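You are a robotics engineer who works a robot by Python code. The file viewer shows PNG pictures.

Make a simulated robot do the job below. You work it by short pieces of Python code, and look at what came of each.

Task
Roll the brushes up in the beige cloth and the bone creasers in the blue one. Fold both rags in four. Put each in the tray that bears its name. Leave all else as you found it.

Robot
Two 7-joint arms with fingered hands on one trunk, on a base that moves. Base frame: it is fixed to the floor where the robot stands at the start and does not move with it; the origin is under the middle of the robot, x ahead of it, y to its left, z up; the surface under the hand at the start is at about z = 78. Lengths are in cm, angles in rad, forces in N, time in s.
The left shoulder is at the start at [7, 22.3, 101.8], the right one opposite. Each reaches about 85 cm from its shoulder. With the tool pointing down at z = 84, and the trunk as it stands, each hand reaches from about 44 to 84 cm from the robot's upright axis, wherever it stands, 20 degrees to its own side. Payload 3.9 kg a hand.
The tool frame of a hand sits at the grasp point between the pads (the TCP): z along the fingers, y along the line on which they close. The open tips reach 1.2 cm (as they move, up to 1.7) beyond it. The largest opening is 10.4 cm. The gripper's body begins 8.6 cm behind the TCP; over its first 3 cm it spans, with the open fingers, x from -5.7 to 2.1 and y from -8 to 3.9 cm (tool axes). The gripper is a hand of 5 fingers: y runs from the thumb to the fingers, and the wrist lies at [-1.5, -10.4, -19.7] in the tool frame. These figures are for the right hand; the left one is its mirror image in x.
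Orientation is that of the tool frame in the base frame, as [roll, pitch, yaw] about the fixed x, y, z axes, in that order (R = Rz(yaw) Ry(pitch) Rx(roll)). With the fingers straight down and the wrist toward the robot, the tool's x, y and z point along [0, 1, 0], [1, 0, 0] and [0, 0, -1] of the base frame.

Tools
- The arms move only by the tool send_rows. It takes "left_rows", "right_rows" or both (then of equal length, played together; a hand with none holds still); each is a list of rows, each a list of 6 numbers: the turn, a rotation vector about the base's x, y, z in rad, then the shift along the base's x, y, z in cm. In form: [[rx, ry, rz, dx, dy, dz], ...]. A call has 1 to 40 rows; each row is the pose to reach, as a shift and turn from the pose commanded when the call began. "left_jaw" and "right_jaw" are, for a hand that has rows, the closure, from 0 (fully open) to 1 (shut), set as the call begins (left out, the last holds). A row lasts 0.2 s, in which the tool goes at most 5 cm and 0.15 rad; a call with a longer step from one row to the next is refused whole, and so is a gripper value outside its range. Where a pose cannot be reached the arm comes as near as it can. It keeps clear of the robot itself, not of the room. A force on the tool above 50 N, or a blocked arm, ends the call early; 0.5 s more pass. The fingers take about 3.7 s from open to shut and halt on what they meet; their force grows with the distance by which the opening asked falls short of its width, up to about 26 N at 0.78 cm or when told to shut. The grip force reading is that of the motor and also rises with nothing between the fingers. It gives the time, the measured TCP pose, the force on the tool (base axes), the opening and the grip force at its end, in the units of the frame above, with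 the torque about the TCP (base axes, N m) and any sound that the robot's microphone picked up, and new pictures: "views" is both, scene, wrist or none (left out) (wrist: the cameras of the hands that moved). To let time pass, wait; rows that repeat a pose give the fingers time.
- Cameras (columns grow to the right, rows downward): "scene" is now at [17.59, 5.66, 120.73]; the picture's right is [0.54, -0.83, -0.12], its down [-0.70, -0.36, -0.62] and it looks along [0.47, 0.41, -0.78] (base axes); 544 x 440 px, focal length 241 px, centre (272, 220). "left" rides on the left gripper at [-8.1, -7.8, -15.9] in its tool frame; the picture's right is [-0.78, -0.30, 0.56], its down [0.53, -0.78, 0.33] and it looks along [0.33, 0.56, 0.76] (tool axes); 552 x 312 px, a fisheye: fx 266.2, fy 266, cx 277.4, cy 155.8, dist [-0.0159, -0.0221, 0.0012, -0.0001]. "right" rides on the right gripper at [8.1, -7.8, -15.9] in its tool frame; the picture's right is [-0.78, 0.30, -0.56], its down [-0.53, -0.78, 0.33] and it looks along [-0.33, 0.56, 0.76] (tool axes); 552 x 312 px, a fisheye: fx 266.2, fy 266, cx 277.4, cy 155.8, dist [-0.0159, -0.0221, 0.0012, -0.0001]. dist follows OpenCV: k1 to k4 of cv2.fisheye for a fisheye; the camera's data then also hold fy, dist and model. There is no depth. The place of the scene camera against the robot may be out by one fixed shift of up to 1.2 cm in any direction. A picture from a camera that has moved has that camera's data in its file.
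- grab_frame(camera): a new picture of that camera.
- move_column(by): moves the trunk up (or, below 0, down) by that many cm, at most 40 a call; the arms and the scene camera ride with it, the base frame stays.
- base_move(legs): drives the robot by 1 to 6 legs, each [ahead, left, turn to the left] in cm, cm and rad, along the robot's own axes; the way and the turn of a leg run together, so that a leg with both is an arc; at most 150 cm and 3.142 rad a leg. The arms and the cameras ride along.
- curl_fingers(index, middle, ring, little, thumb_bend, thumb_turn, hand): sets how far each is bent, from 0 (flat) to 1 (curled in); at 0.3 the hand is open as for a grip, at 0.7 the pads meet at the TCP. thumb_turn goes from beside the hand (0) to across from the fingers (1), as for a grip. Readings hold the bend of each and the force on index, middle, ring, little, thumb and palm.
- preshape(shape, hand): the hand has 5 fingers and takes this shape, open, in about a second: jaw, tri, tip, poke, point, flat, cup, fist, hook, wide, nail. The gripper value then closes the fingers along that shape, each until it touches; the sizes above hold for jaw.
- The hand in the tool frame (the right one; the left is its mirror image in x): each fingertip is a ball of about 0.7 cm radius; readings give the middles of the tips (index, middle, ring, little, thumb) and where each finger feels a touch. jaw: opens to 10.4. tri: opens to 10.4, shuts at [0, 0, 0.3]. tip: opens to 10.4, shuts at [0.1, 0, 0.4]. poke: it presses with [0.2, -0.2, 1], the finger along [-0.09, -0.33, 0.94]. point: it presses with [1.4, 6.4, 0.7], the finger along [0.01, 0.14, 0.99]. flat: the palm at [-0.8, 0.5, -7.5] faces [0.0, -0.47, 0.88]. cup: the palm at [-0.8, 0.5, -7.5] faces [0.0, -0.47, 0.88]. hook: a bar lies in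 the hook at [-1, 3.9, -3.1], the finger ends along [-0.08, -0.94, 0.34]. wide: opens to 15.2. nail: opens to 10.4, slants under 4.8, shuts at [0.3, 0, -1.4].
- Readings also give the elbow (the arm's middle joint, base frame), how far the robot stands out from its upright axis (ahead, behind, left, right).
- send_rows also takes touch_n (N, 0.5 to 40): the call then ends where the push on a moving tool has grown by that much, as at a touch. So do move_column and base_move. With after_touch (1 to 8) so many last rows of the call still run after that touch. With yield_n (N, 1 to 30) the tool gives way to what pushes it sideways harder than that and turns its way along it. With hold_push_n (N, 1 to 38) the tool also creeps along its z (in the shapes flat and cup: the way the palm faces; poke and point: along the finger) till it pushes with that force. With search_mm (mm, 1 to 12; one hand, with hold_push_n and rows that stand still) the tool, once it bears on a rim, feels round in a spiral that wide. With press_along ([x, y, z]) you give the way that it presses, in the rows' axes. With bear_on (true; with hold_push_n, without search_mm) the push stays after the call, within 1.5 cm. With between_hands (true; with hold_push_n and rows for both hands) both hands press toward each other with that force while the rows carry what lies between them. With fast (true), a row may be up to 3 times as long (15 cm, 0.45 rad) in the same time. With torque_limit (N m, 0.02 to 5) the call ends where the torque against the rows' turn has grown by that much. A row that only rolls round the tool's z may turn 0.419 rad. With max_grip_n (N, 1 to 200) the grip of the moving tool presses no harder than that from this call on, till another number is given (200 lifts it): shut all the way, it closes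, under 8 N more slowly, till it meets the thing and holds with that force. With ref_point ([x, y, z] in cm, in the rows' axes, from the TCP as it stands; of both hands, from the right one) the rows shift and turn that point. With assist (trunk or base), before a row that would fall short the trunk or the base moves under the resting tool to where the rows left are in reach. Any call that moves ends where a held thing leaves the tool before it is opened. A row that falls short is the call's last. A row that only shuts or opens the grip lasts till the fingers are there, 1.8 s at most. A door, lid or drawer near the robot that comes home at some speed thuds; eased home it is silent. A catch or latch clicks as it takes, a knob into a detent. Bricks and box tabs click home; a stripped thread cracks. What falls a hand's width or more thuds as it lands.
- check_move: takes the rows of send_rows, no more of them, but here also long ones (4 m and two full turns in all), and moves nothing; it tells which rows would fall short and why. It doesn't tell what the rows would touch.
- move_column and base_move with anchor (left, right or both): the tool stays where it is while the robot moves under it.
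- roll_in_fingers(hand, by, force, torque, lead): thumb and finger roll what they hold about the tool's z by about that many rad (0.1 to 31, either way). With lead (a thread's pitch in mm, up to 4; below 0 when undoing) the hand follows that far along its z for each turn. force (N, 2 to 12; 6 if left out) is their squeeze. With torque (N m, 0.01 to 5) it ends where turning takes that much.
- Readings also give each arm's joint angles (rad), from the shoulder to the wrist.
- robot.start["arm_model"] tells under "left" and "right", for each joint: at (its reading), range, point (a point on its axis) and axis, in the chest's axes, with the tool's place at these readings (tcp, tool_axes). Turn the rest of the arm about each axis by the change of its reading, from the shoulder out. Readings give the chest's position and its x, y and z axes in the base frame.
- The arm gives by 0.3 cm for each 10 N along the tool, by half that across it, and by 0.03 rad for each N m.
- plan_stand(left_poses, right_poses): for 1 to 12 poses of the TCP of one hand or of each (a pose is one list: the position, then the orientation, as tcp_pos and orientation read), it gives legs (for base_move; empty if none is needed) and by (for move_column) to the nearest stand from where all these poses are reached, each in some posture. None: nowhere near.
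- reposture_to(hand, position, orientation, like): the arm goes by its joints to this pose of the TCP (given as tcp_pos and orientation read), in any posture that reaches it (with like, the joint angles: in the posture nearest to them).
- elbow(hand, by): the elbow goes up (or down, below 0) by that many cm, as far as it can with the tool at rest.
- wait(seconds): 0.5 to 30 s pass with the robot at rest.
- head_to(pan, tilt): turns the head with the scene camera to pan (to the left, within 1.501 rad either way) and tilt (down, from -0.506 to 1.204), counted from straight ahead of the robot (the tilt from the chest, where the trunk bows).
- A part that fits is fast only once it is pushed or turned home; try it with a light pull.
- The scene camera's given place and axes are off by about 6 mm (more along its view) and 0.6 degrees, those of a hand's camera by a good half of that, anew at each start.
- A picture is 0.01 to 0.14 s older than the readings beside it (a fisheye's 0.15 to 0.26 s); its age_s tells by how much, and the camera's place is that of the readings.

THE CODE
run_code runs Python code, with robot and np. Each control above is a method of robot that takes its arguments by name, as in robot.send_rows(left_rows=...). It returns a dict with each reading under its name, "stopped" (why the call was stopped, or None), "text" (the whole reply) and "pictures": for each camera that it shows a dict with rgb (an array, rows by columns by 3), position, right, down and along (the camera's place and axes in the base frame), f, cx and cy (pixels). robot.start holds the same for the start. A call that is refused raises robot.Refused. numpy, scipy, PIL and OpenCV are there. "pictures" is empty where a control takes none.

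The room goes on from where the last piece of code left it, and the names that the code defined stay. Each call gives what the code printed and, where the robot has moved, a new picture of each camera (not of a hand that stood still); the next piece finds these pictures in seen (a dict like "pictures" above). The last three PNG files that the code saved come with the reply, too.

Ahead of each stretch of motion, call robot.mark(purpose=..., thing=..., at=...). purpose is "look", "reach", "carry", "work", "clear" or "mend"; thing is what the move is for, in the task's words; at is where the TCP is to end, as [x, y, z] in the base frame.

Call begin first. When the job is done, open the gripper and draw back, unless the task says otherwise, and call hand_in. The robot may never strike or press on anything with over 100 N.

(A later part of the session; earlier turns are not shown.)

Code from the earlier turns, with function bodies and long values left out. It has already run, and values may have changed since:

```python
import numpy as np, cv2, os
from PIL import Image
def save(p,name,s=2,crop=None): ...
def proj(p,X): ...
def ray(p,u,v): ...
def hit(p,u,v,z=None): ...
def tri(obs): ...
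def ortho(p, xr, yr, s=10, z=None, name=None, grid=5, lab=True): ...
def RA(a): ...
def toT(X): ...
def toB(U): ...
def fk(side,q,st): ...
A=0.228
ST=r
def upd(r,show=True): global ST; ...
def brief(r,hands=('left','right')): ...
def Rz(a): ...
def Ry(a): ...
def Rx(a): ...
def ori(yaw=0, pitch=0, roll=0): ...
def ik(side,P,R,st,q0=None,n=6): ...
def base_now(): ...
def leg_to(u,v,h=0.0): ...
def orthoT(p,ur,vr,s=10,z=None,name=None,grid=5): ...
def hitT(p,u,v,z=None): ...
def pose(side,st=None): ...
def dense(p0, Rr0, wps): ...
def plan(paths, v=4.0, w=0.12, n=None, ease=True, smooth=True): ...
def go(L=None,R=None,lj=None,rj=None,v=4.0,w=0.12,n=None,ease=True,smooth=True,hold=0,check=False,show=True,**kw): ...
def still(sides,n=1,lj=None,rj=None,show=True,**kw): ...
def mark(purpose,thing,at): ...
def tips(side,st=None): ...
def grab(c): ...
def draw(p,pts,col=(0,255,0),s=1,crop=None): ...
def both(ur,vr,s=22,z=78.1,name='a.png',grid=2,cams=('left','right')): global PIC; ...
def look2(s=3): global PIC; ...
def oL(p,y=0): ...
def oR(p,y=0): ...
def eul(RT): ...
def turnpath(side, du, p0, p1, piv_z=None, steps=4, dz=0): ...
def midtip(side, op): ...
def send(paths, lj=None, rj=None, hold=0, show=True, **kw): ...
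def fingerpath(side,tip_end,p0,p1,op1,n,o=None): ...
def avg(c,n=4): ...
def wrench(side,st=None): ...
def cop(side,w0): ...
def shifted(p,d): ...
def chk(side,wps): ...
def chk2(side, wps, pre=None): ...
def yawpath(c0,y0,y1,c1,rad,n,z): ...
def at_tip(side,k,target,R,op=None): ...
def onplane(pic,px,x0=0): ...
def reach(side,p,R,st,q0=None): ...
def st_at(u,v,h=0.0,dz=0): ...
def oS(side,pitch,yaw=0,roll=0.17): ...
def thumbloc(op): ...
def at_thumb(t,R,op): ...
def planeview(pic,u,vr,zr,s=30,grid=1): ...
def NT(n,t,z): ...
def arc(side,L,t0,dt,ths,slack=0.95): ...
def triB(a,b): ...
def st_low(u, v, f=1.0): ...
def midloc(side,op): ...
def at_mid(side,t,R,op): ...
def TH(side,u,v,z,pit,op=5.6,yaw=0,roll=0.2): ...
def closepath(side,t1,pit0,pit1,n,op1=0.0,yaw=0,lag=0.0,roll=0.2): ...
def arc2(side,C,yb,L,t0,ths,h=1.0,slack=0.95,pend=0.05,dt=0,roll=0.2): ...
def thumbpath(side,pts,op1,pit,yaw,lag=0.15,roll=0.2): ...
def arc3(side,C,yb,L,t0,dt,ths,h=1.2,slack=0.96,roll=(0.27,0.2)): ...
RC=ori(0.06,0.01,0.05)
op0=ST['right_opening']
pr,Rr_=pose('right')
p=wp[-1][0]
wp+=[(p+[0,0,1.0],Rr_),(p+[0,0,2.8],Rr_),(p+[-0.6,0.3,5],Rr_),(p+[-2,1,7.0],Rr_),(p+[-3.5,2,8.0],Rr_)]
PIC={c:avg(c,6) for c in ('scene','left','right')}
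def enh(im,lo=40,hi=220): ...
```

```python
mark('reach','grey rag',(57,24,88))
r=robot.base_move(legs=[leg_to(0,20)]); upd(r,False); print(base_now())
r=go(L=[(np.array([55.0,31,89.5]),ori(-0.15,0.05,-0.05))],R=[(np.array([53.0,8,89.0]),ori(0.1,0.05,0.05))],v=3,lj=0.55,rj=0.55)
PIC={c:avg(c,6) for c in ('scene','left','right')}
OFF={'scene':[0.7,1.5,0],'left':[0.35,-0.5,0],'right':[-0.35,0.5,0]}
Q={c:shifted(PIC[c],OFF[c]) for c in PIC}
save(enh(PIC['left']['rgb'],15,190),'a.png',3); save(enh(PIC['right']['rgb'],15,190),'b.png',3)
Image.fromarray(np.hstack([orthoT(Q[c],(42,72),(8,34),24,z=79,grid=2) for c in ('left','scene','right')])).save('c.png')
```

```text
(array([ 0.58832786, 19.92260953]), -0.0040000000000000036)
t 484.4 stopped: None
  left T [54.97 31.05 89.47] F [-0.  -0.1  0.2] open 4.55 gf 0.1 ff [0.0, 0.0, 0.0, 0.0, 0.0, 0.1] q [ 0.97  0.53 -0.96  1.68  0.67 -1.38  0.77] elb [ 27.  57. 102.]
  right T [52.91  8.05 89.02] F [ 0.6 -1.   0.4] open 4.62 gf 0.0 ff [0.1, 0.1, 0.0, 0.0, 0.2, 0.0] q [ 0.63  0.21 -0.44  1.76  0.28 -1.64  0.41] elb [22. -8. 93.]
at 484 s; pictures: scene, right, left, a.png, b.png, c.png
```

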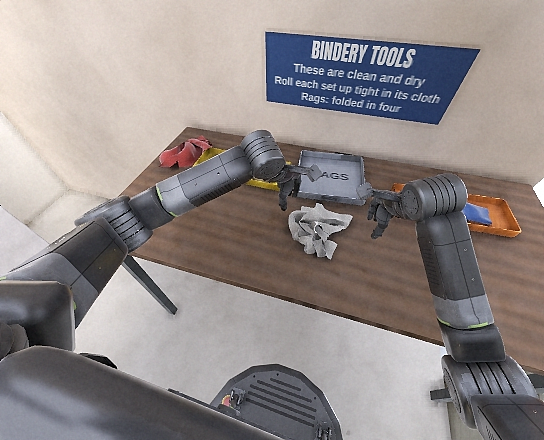

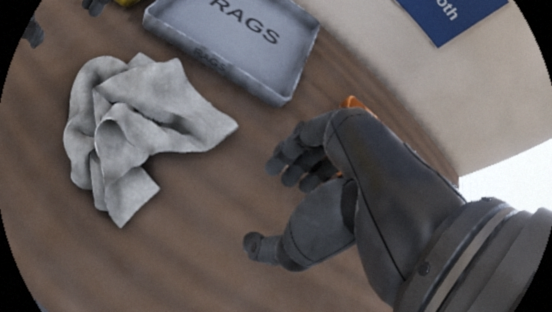

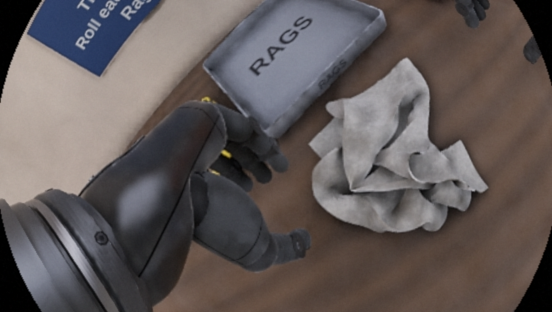

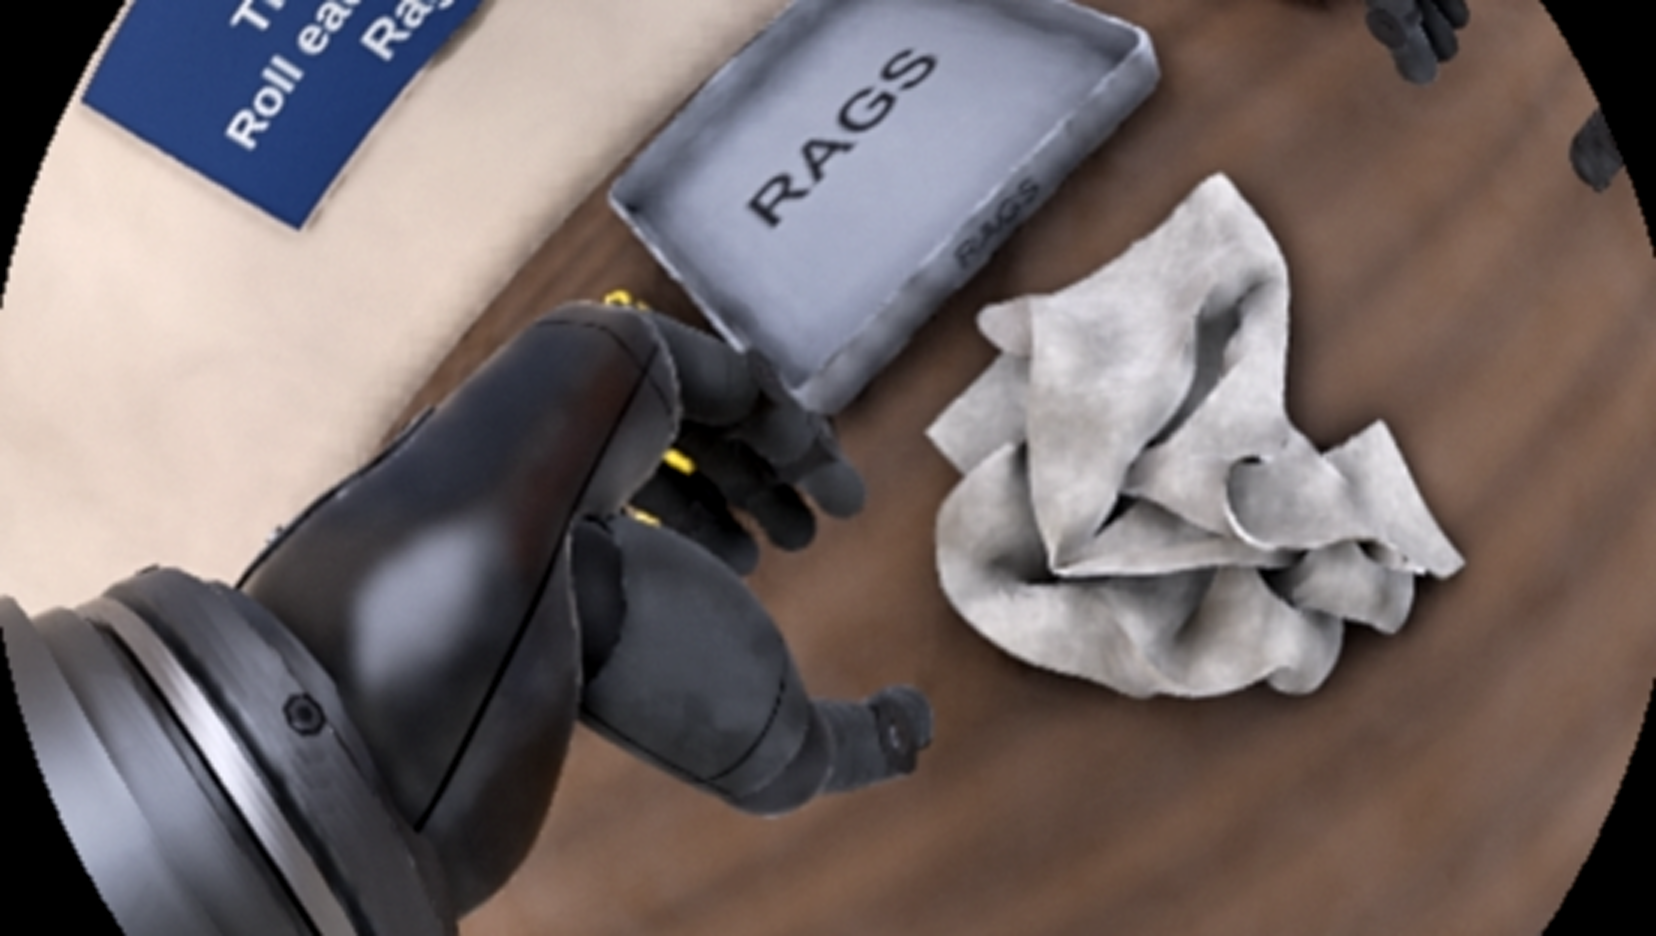

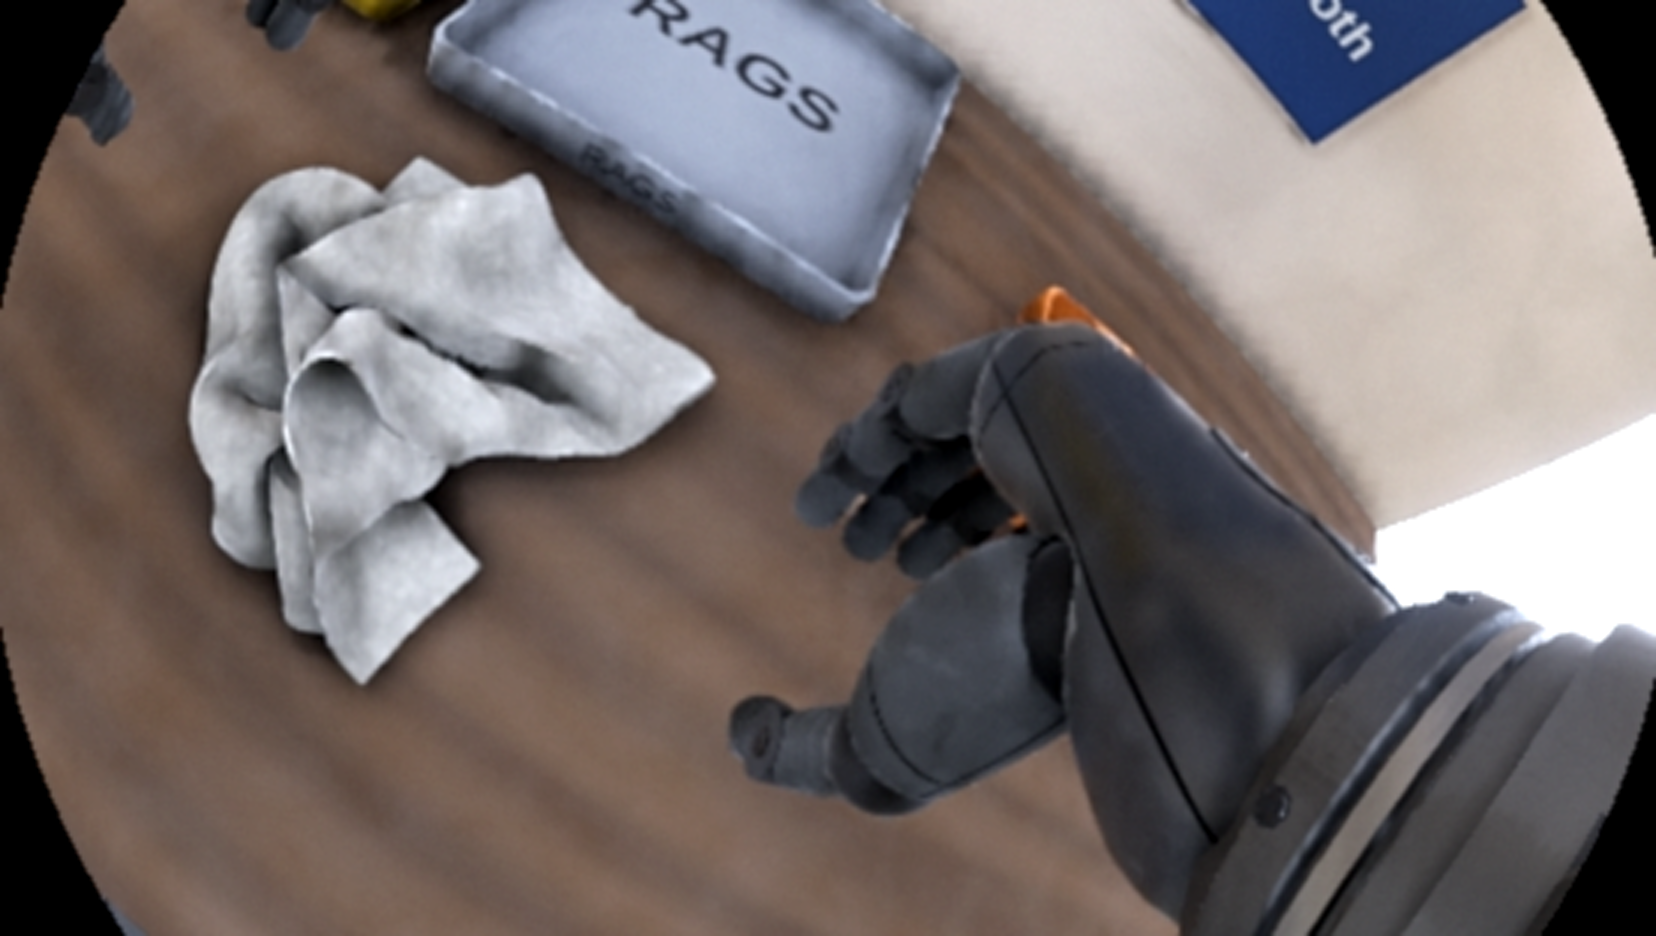

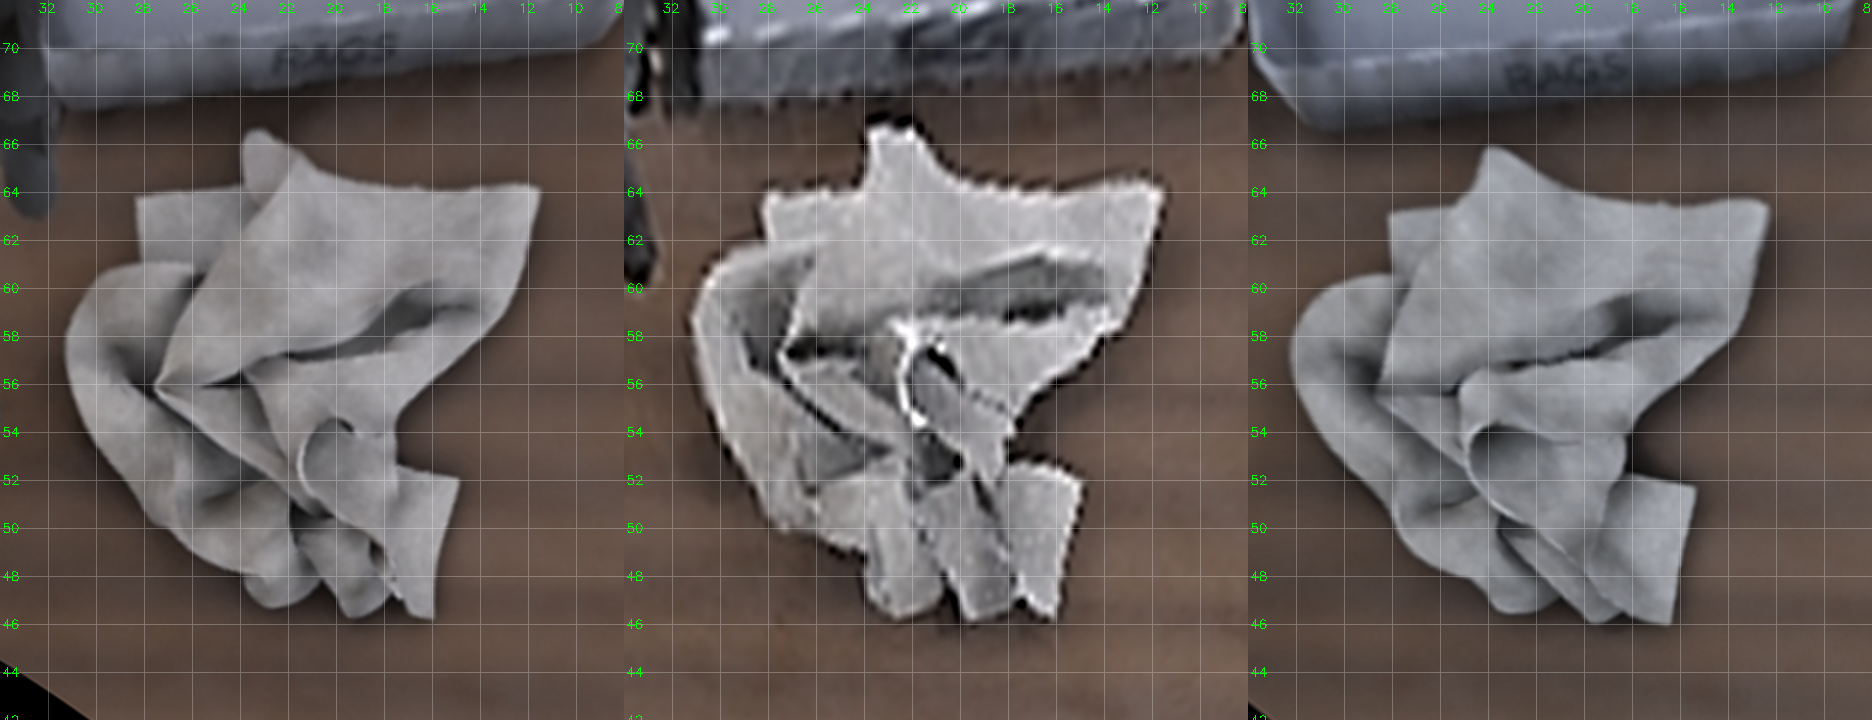

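```python
PIC={c:avg(c,16) for c in ('left','right')}; PIC['scene']=avg('scene',6)
Q={c:shifted(PIC[c],OFF[c]) for c in PIC}
def sharp(im,a=1.2,s=1.0):
    f=im.astype(np.float32); return np.clip(f+a*(f-cv2.GaussianBlur(f,(0,0),s)),0,255).astype(np.uint8)
save(enh(sharp(PIC['left']['rgb']),30,200),'a.png',6,crop=(300,50,500,240)); save(enh(sharp(PIC['right']['rgb']),30,200),'b.png',6,crop=(55,45,245,235))
def t3(*obs):
    X,e=tri([(Q[c],x,y) for c,x,y in obs]); return toT(X).round(1),np.round(e,2)
for n,(a,b) in dict(A=((925,432),(420,157)),C=((1220,173),(715,380)),B1=((1382,420),(481,567)),B2=((1464,562),(362,685)),D=((980,320),(530,175)),P=((1055,570),(280,265))).items():
    print(n,t3(('left',a[0]/3,a[1]/3),('right',b[0]/3,b[1]/3)))
```

```text
A (array([63.9, 28.4, 78.3]), array([0.24, 0.24]))
C (array([62.9, 12.3, 80.2]), array([0.31, 0.31]))
B1 (array([51.6, 15.2, 79.8]), array([0.16, 0.16]))
B2 (array([46.1, 16.3, 79.9]), array([0.13, 0.13]))
D (array([65.6, 23.7, 79.5]), array([0.17, 0.17]))
P (array([54.8, 27.3, 81.5]), array([0.15, 0.15]))
at 484 s; pictures: a.png, b.png
```

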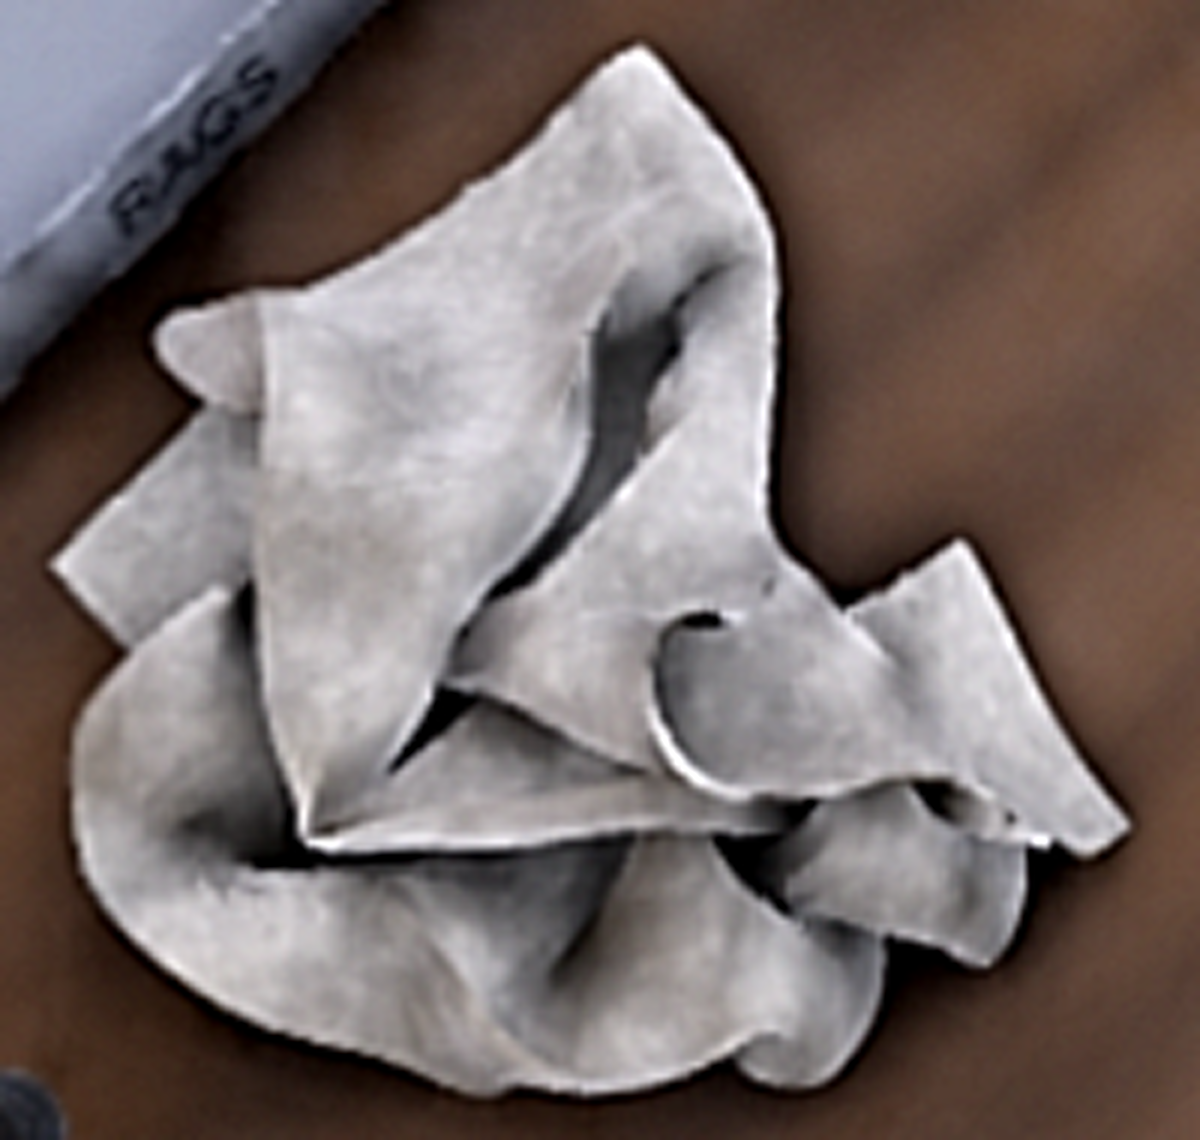

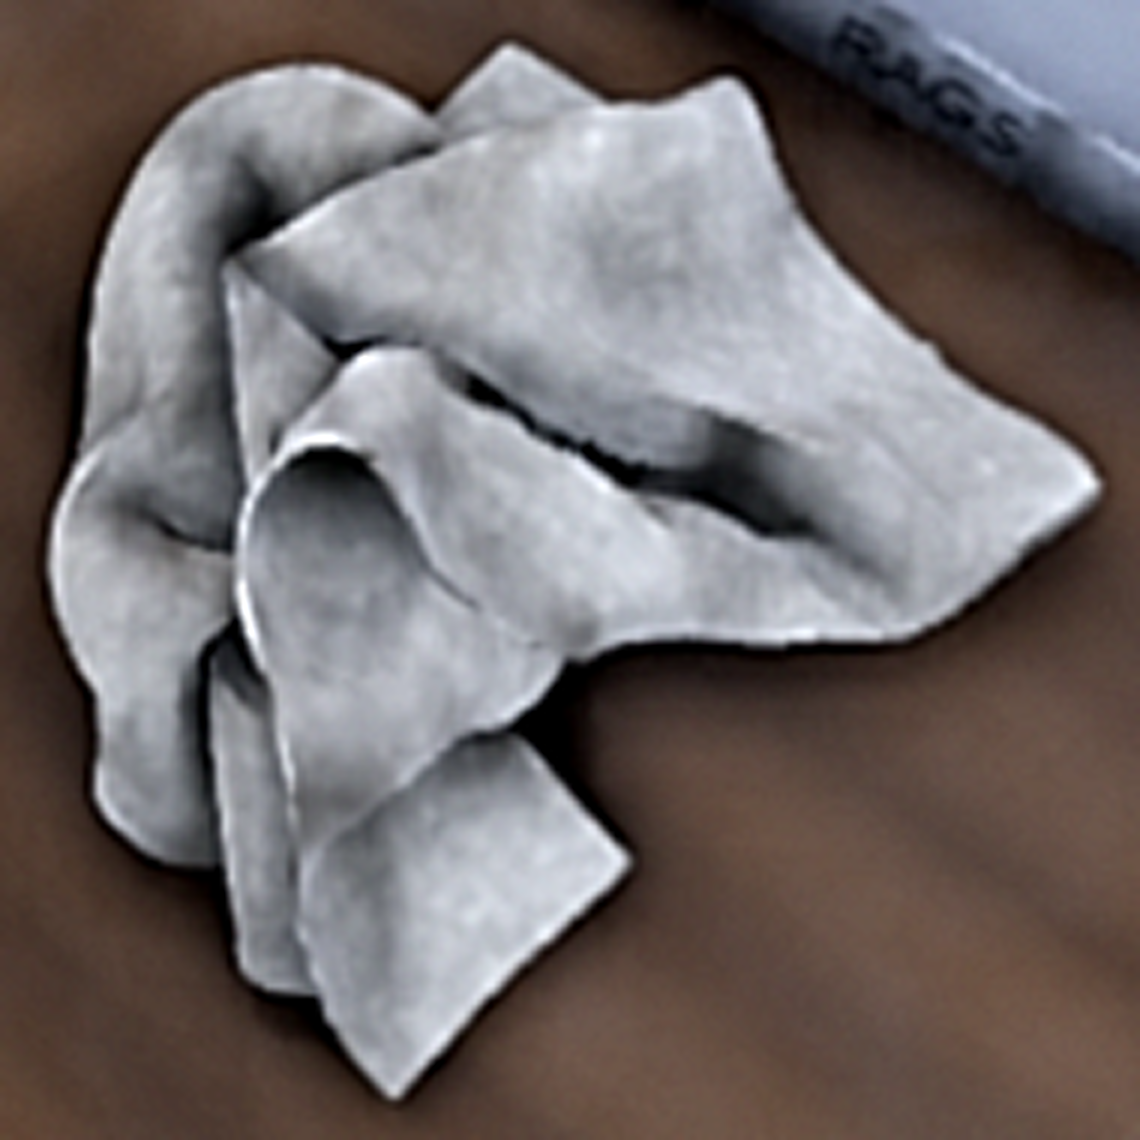

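```python
print([toT(Q[c]['position']).round(1) for c in Q])
def Lp_(x,y): return ('left',300+x/6,50+y/6)
def Rp_(x,y): return ('right',55+x/6,45+y/6)
for a,b in [((660,720),(240,560)),((660,660),(290,450)),((700,615),(345,445)),((740,795),(270,690)),((450,675),(370,352))]:
    print(t3(Lp_(*a),Rp_(*b)))
Image.fromarray(np.vstack([np.hstack([orthoT(Q[c],(46,60),(14,28),36,z=z,grid=1) for c in ('left','right','scene')]) for z in (83,85)])).save('c.png')
for p,R in [((45,18,120),ori(0,-0.9,0.2)),((45,18,120),ori(0.3,-0.6,0.5)),((48,18,122),ori(0.3,-1.1,0.2)),((45,18,118),ori(0,-0.3,0.6))]:
    print(reach('right',p,R,ST))
```

```text
[array([ 46.6,  25.3, 106.2]), array([ 45.5,  14.3, 105.7]), array([  8.9,  21.1, 137.9])]
(array([51.1, 22.1, 84.7]), array([0.86, 0.86]))
(array([51.7, 21.9, 86.4]), array([0.39, 0.39]))
(array([51.9, 21.2, 86.8]), array([0.18, 0.18]))
(array([50.3, 21.5, 81.4]), array([0.65, 0.65]))
(array([55.2, 23.9, 81.8]), array([0.29, 0.29]))
(np.float64(0.01), array([ 0.92,  0.1 , -0.76,  2.4 , -0.25, -1.72,  0.74]), np.float64(0.12), array([29., -5., 99.]))
(np.float64(0.0), array([ 1.54,  0.83, -1.15,  2.26,  0.82, -0.91,  1.36]), np.float64(0.26), array([ 25., -26., 118.]))
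(np.float64(0.0), array([ 1.01,  0.53, -0.82,  2.34,  0.01, -1.09,  1.04]), np.float64(0.17), array([ 27., -18., 104.]))
(np.float64(0.0), array([ 1.69,  0.74, -1.25,  2.23,  0.93, -1.21,  1.7 ]), np.float64(0.29), array([ 27., -23., 121.]))
at 484 s; pictures: c.png
```

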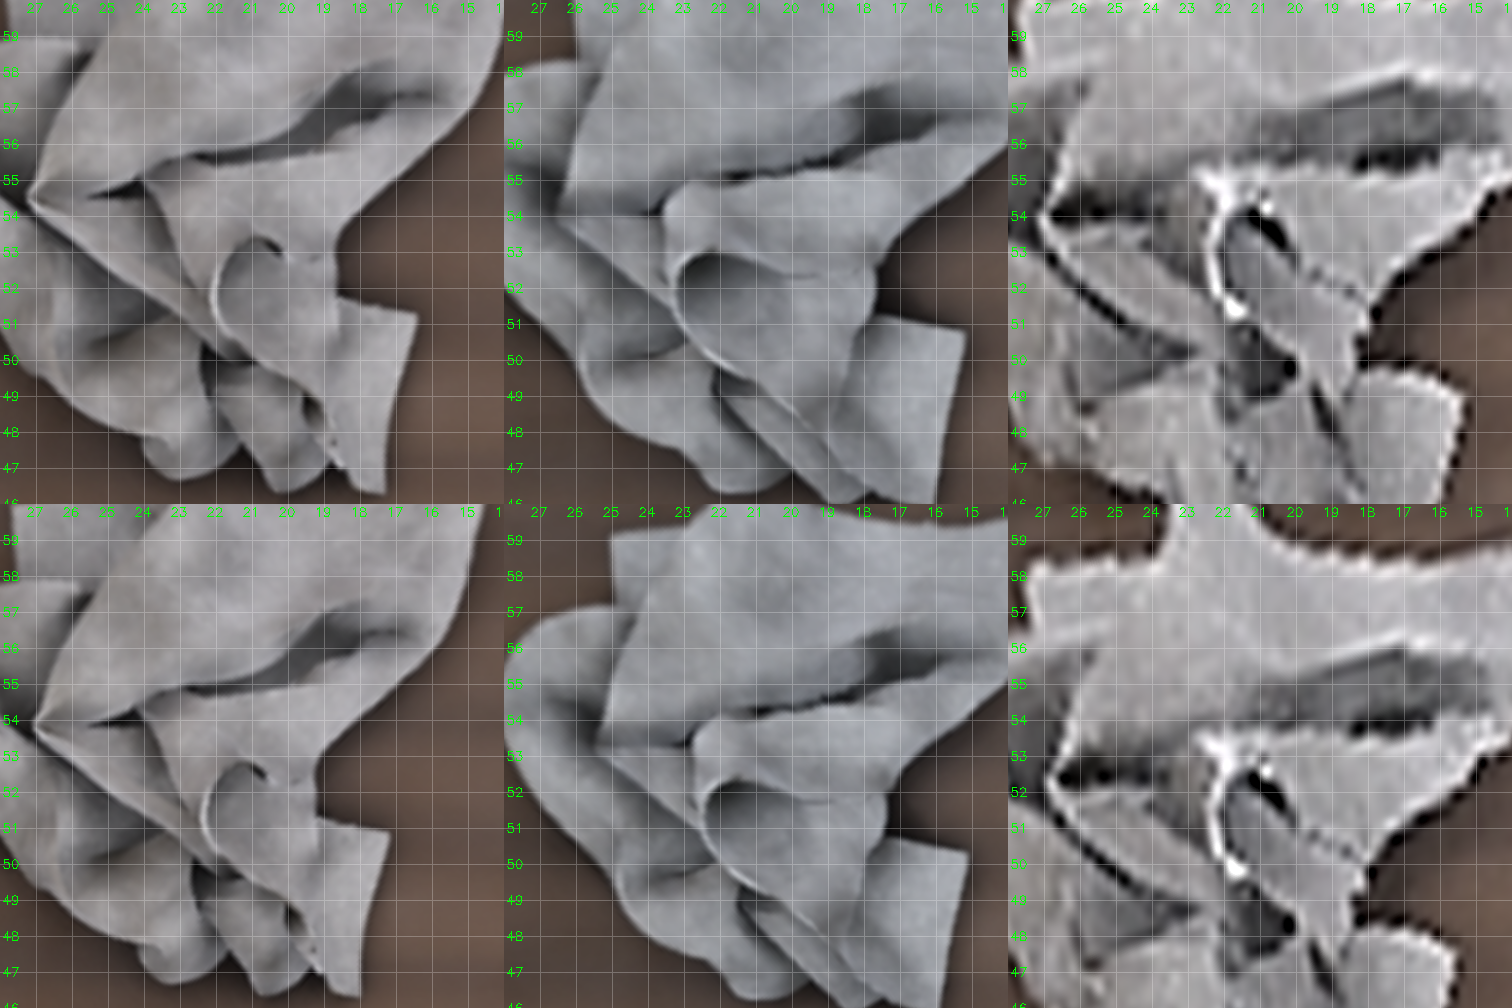

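```python
mark('reach','grey rag',(48,16.9,79.6))
W1=TH('right',44.0,12.5,84.0,-0.5,4.6,0.15,0.1); W2=TH('right',43.2,15.4,79.6,-0.92,4.6,0.2,0.1)
c=go(R=[W1,W2],v=[3,1.8],check=True)
if 'every row' in c['text']:
    go(R=[W1,W2],v=[3,1.8],max_grip_n=12)
    print(tips('right').round(1))
    PIC={c:avg(c,6) for c in ('left','right')}; Q={c:shifted(PIC[c],OFF[c]) for c in PIC}
    save(enh(sharp(PIC['right']['rgb']),15,190),'a.png',5,crop=(100,70,400,290))
```

```text
10 rows: every row is in reach
right fingertips at the last pose, as now bent (base frame): [[41.9, 26.9, 84.5], [42.6, 25.4, 84.3], [43.3, 23.9, 84.6], [43.2, 22.1, 85.3], [38.7, 24.8, 79.6]]
t 486.9 stopped: None
  right T [44.81 15.68 82.24] F [ 0.8 -0.2  0. ] open 4.62 gf 0.1 ff [0.0, 0.0, 0.1, 0.0, 0.0, 0.0] q [-0.24 -0.   -0.33  1.86 -0.74 -0.04  0.7 ] elb [-5. -2. 87.]
[[46.8 16.7 84.5]
 [47.2 15.1 84.3]
 [47.6 13.5 84.6]
 [47.  11.8 85.3]
 [43.2 15.3 79.5]]
at 487 s; pictures: scene, right, a.png
```

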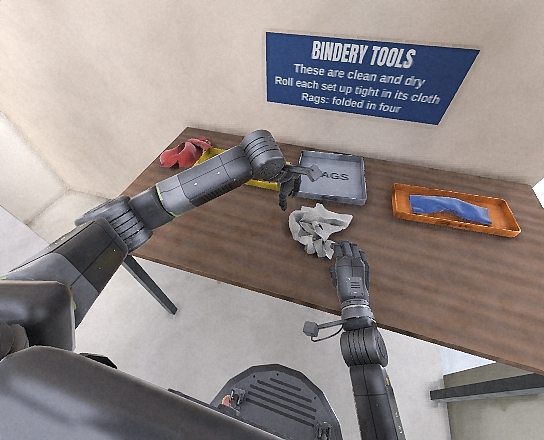

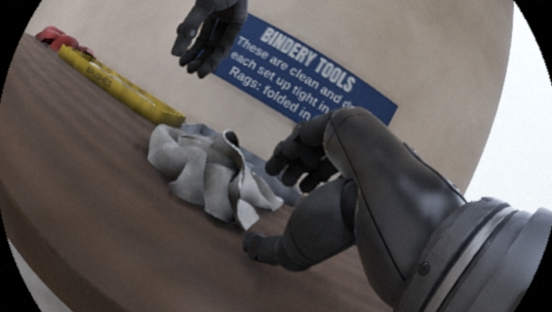

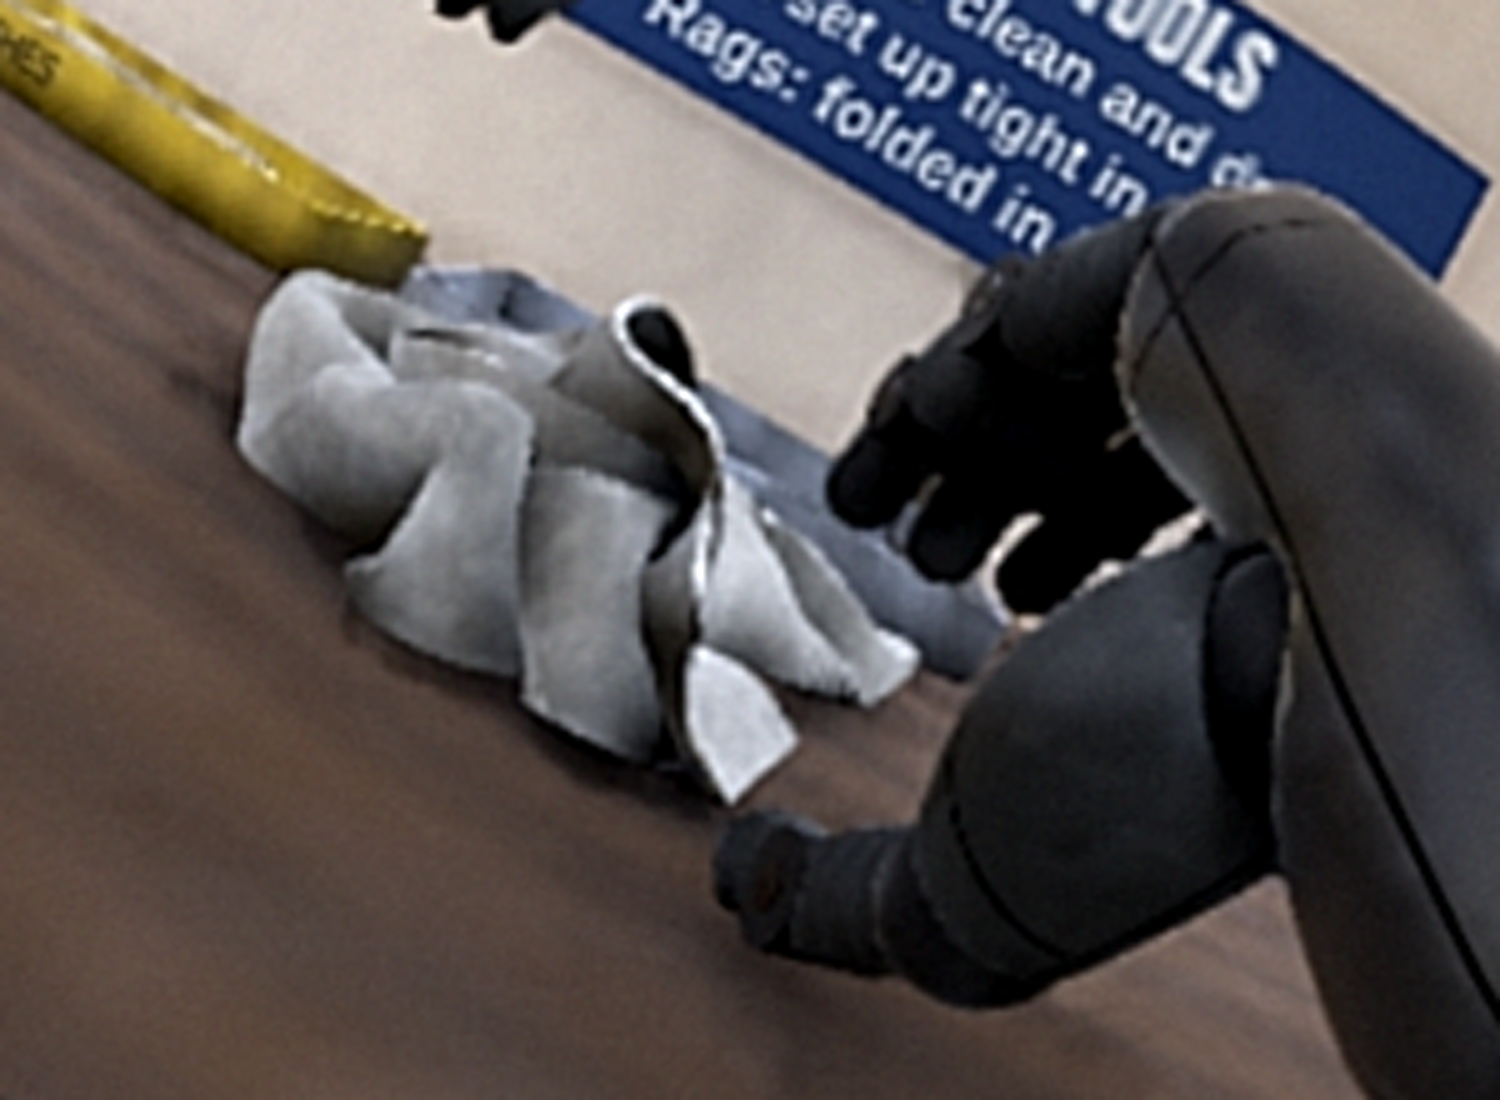

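```python
PIC['right']=avg('right',20); Q['right']=shifted(PIC['right'],OFF['right'])
q=dict(Q['right']); q['rgb']=(255*(sharp(q['rgb'],0.8)/255.)**0.5).astype(np.uint8)
Image.fromarray(planeview(q,47,(11,27),(76.5,87),s=95)).save('a.png')
print(toT(q['position']))
print(t3(('left',1464/3,562/3),('right',100+733/5,70+803/5)),t3(('left',1382/3,420/3),('right',100+797/5,70+740/5)))
```

```text
[26.15315223 18.01693103 86.        ]
(array([46.2, 15.9, 79.1]), array([0.06, 0.06])) (array([51.9, 14.8, 78.9]), array([0., 0.]))
at 487 s; pictures: a.png
```

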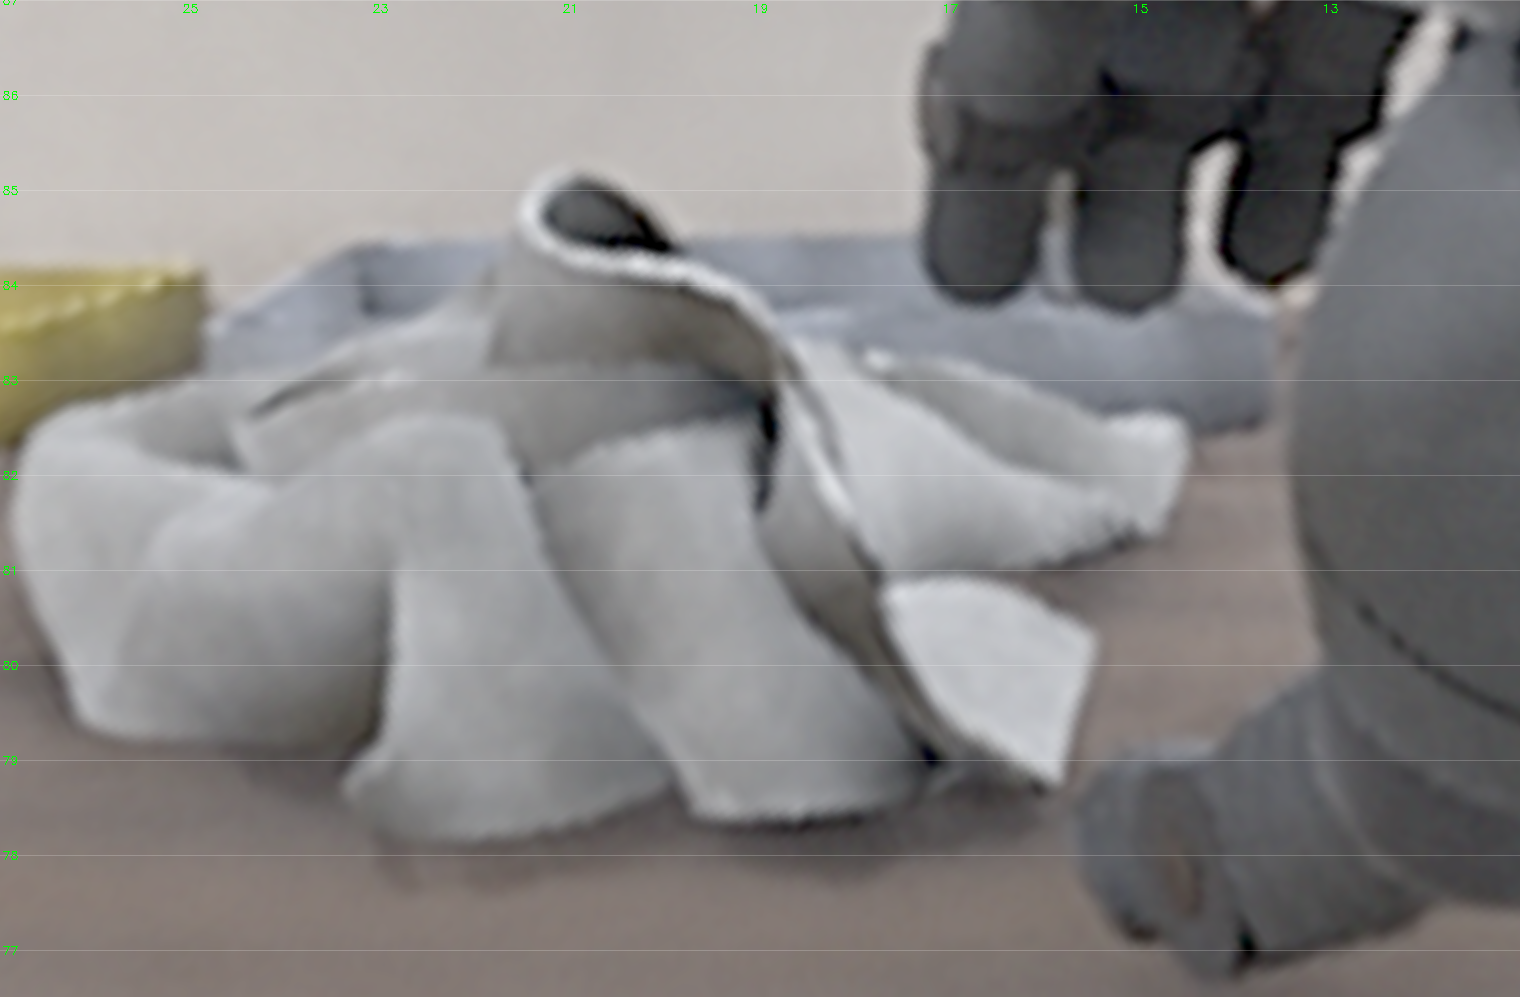

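```python
RG=ori(0.1,-0.25,0.1); G=np.array([51.8,20.8,83.5])
mark('reach','grey rag',G)
go(R=[(np.array([47.5,18,86.8]),ori(0.15,-0.65,0.1)),(np.array([51.0,20.5,86.8]),ori(0.1,-0.35,0.1)),(G,RG)],v=[3,2.2,1.3],rj=0.47)
print(tips('right').round(1))
send({'right':[(G+[-0.03*k,0,-0.05*k],RG) for k in range(1,11)]},rj=1,hold=1,max_grip_n=12)
PIC={c:avg(c,3) for c in ('left','right')}
save(enh(sharp(PIC['right']['rgb']),15,190),'a.png',4,crop=(130,90,400,290)); save(enh(sharp(PIC['left']['rgb']),15,190),'b.png',4,crop=(290,40,520,250))
```

```text
t 489.4 stopped: None
  right T [51.85 20.81 83.42] F [ 0.6 -0.5 -0.1] open 5.41 gf 0.0 ff [0.1, 0.0, 0.1, 0.0, 0.1, 0.0] q [ 0.52  0.15 -0.81  1.74 -0.08 -1.23  0.81] elb [19. -6. 90.]
[[55.2 21.8 83.9]
 [55.4 20.1 83.8]
 [55.7 18.4 83.9]
 [55.7 16.8 85.1]
 [48.5 20.5 82.2]]
t 492.0 stopped: None
  right T [51.54 20.84 83.08] F [ 0.7 -0.4  0. ] open 0.0 gf 10.9 ff [0.0, 0.1, 0.0, 0.1, 0.0, 0.0] q [ 0.5   0.15 -0.81  1.74 -0.09 -1.23  0.81] elb [18. -6. 90.]
at 493 s; pictures: scene, right, a.png, b.png
```

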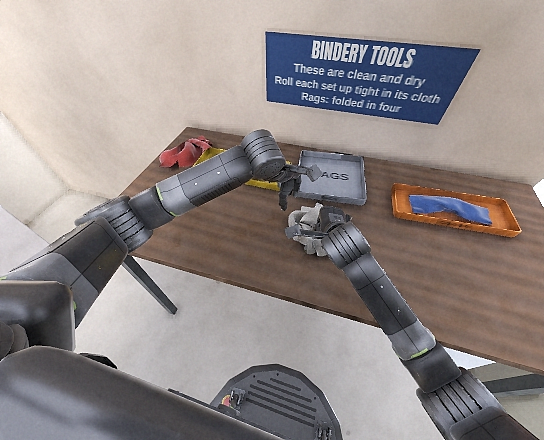

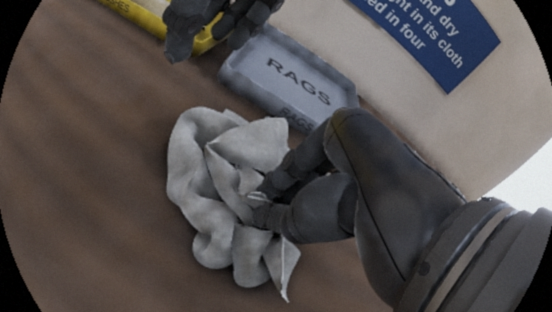

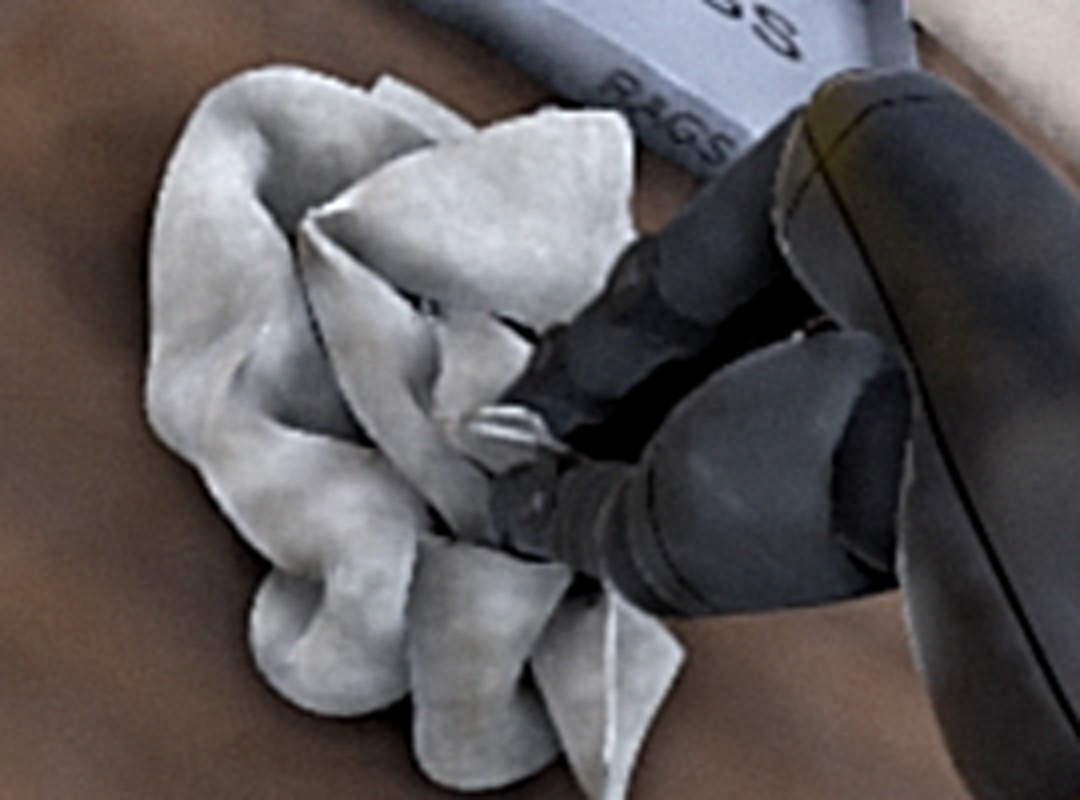

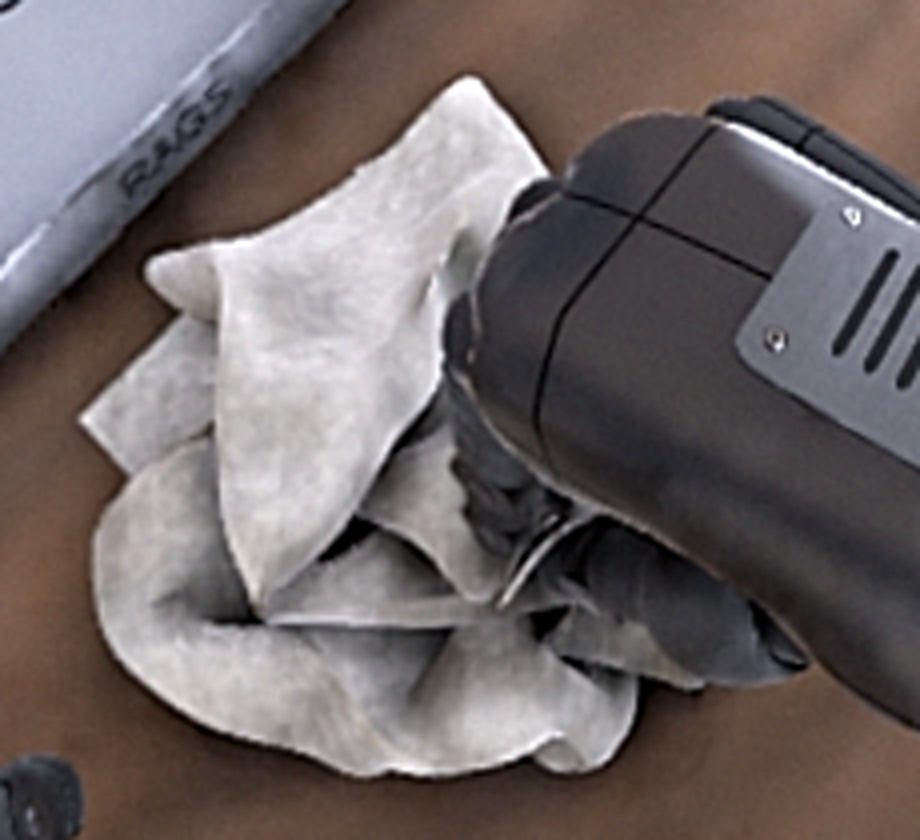

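```python
def campic(side,p,R):
    s=-1 if side=='left' else 1
    RB=RA(A)@R; d=dict(PIC[side]); d['position']=toB(np.array(p,float))+RB@np.array([8.1*s,-7.8,-15.9])
    p0,R0_=pose(side); M=(RA(A)@R0_).T
    for k in ('right','down','along'): d[k]=RB@(M@PIC[side][k])
    return d
PIC={c:grab(c) for c in ('left','right','scene')}
for p,R in [((42,36,97),ori(0.4,0,-1.0)),((40,32,100),ori(0.5,0,-1.3)),((40,32,100),ori(0.7,0,-1.4)),((38,30,98),ori(0.5,-0.3,-1.3))]:
    d=campic('left',p,R); print(reach('left',p,R,ST),toT(d['position']).round(0)); print(np.array([proj(d,toB(np.array([48,14,z],float))) for z in (80,88,96,104,112,120)]).round(0).tolist())
print(np.array([proj(PIC['scene'],toB(np.array([48,14,z],float))) for z in (80,88,96,104,112,120)]).round(0).tolist())
RH=ori(0.3,-0.6,0.6); d=campic('right',(48,14,119),RH); print(reach('right',(48,14,119),RH,ST),np.array([proj(d,toB(np.array([48,14,z],float))) for z in (80,88,96,104,112,120)]).round(0).tolist())
```

```text
(np.float64(0.01), array([-0.04,  0.71, -0.1 ,  2.39,  0.58, -0.95,  1.42]), np.float64(0.12), array([ 3., 63., 94.])) [ 31.  41. 112.]
[[370.0, 256.0], [403.0, 235.0], [442.0, 206.0], [486.0, 167.0], [530.0, 120.0], [563.0, 70.0]]
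(np.float64(0.01), array([-0.2 ,  0.43, -0.11,  2.48,  0.35, -0.78,  1.5 ]), np.float64(0.03), array([-2., 56., 89.])) [ 27.  40. 112.]
[[297.0, 277.0], [332.0, 259.0], [374.0, 235.0], [422.0, 204.0], [472.0, 165.0], [516.0, 123.0]]
(np.float64(0.01), array([-0.28,  0.29, -0.21,  2.5 , -0.09, -0.7 ,  1.74]), np.float64(0.02), array([-5., 51., 88.])) [ 25.  38. 111.]
[[286.0, 303.0], [324.0, 289.0], [370.0, 268.0], [422.0, 239.0], [476.0, 202.0], [523.0, 161.0]]
(np.float64(0.01), array([-0.35,  0.41, -0.22,  2.42,  0.02, -0.39,  1.43]), np.float64(0.09), array([-7., 55., 90.])) [ 22.  36. 107.]
[[309.0, 288.0], [340.0, 256.0], [375.0, 216.0], [412.0, 167.0], [446.0, 115.0], [473.0, 64.0]]
[[345.0, 257.0], [352.0, 241.0], [361.0, 221.0], [372.0, 195.0], [386.0, 162.0], [405.0, 117.0]]
(np.float64(0.0), array([ 1.52,  0.98, -1.21,  2.14,  0.99, -0.61,  1.18]), np.float64(0.37), array([ 22., -29., 118.])) [[235.0, 379.0], [238.0, 366.0], [242.0, 346.0], [249.0, 317.0], [260.0, 270.0], [276.0, 193.0]]
at 493 s; pictures: none, as the robot has not moved
```

```python
mark('work','grey rag',(48,14,119))
LW=(np.array([45.0,38,98]),ori(0.4,0,-1.1))
Lp=[(np.array([51.0,39,92]),ori(0.1,0,-0.5)),(np.array([47.0,39,96]),ori(0.3,0,-0.9)),LW]
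Rp=[(np.array([51.0,18.5,88]),ori(0.15,-0.3,0.25)),(np.array([49.5,15,102]),ori(0.25,-0.45,0.5)),(np.array([48.0,14,119]),RH)]
c=go(L=Lp,R=Rp,v=[2.5,3.2,3.2],check=True)
if 'every row' in c['text']:
    go(L=Lp,R=Rp,v=[2.5,3.2,3.2],lj=0.42)
def views():
    global PIC,Q
    PIC={c:avg(c,3) for c in ('scene','left','right')}; Q={c:shifted(PIC[c],OFF[c]) for c in PIC}
views()
save(PIC['scene'],'a.png',5,crop=(280,70,480,300)); save(enh(sharp(PIC['left']['rgb']),10,200),'b.png',3)
```

```text
18 rows: every row is in reach
left fingertips at the last pose, as now bent (base frame): [[38.0, 48.5, 98.4], [37.6, 49.1, 96.9], [36.9, 50.0, 95.6], [36.1, 51.6, 94.8], [32.9, 45.1, 97.9]]
right fingertips at the last pose, as now bent (base frame): [[43.7, 25.4, 119.3], [44.7, 24.4, 118.4], [45.4, 23.0, 117.6], [46.5, 21.3, 118.0], [43.0, 24.4, 118.2]]
t 497.3 stopped: None
  left T [44.95 38.   98.05] F [0.1 0.2 1.3] open 5.84 gf 0.0 ff [0.0, 0.1, 0.0, 0.0, 0.0, 0.1] q [ 0.03  0.93 -0.2   2.28  0.61 -0.68  1.63] elb [ 5. 68. 99.]
  right T [ 47.96  13.98 118.96] F [ 0.8 -0.9 -0.5] open 0.0 gf 12.1 ff [0.1, 0.0, 0.0, 0.0, 0.1, 0.0] q [ 0.92  0.56 -0.39  2.15  0.99 -1.15  0.72] elb [ 25. -19. 102.]
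at 498 s; pictures: scene, right, left, a.png, b.png
```

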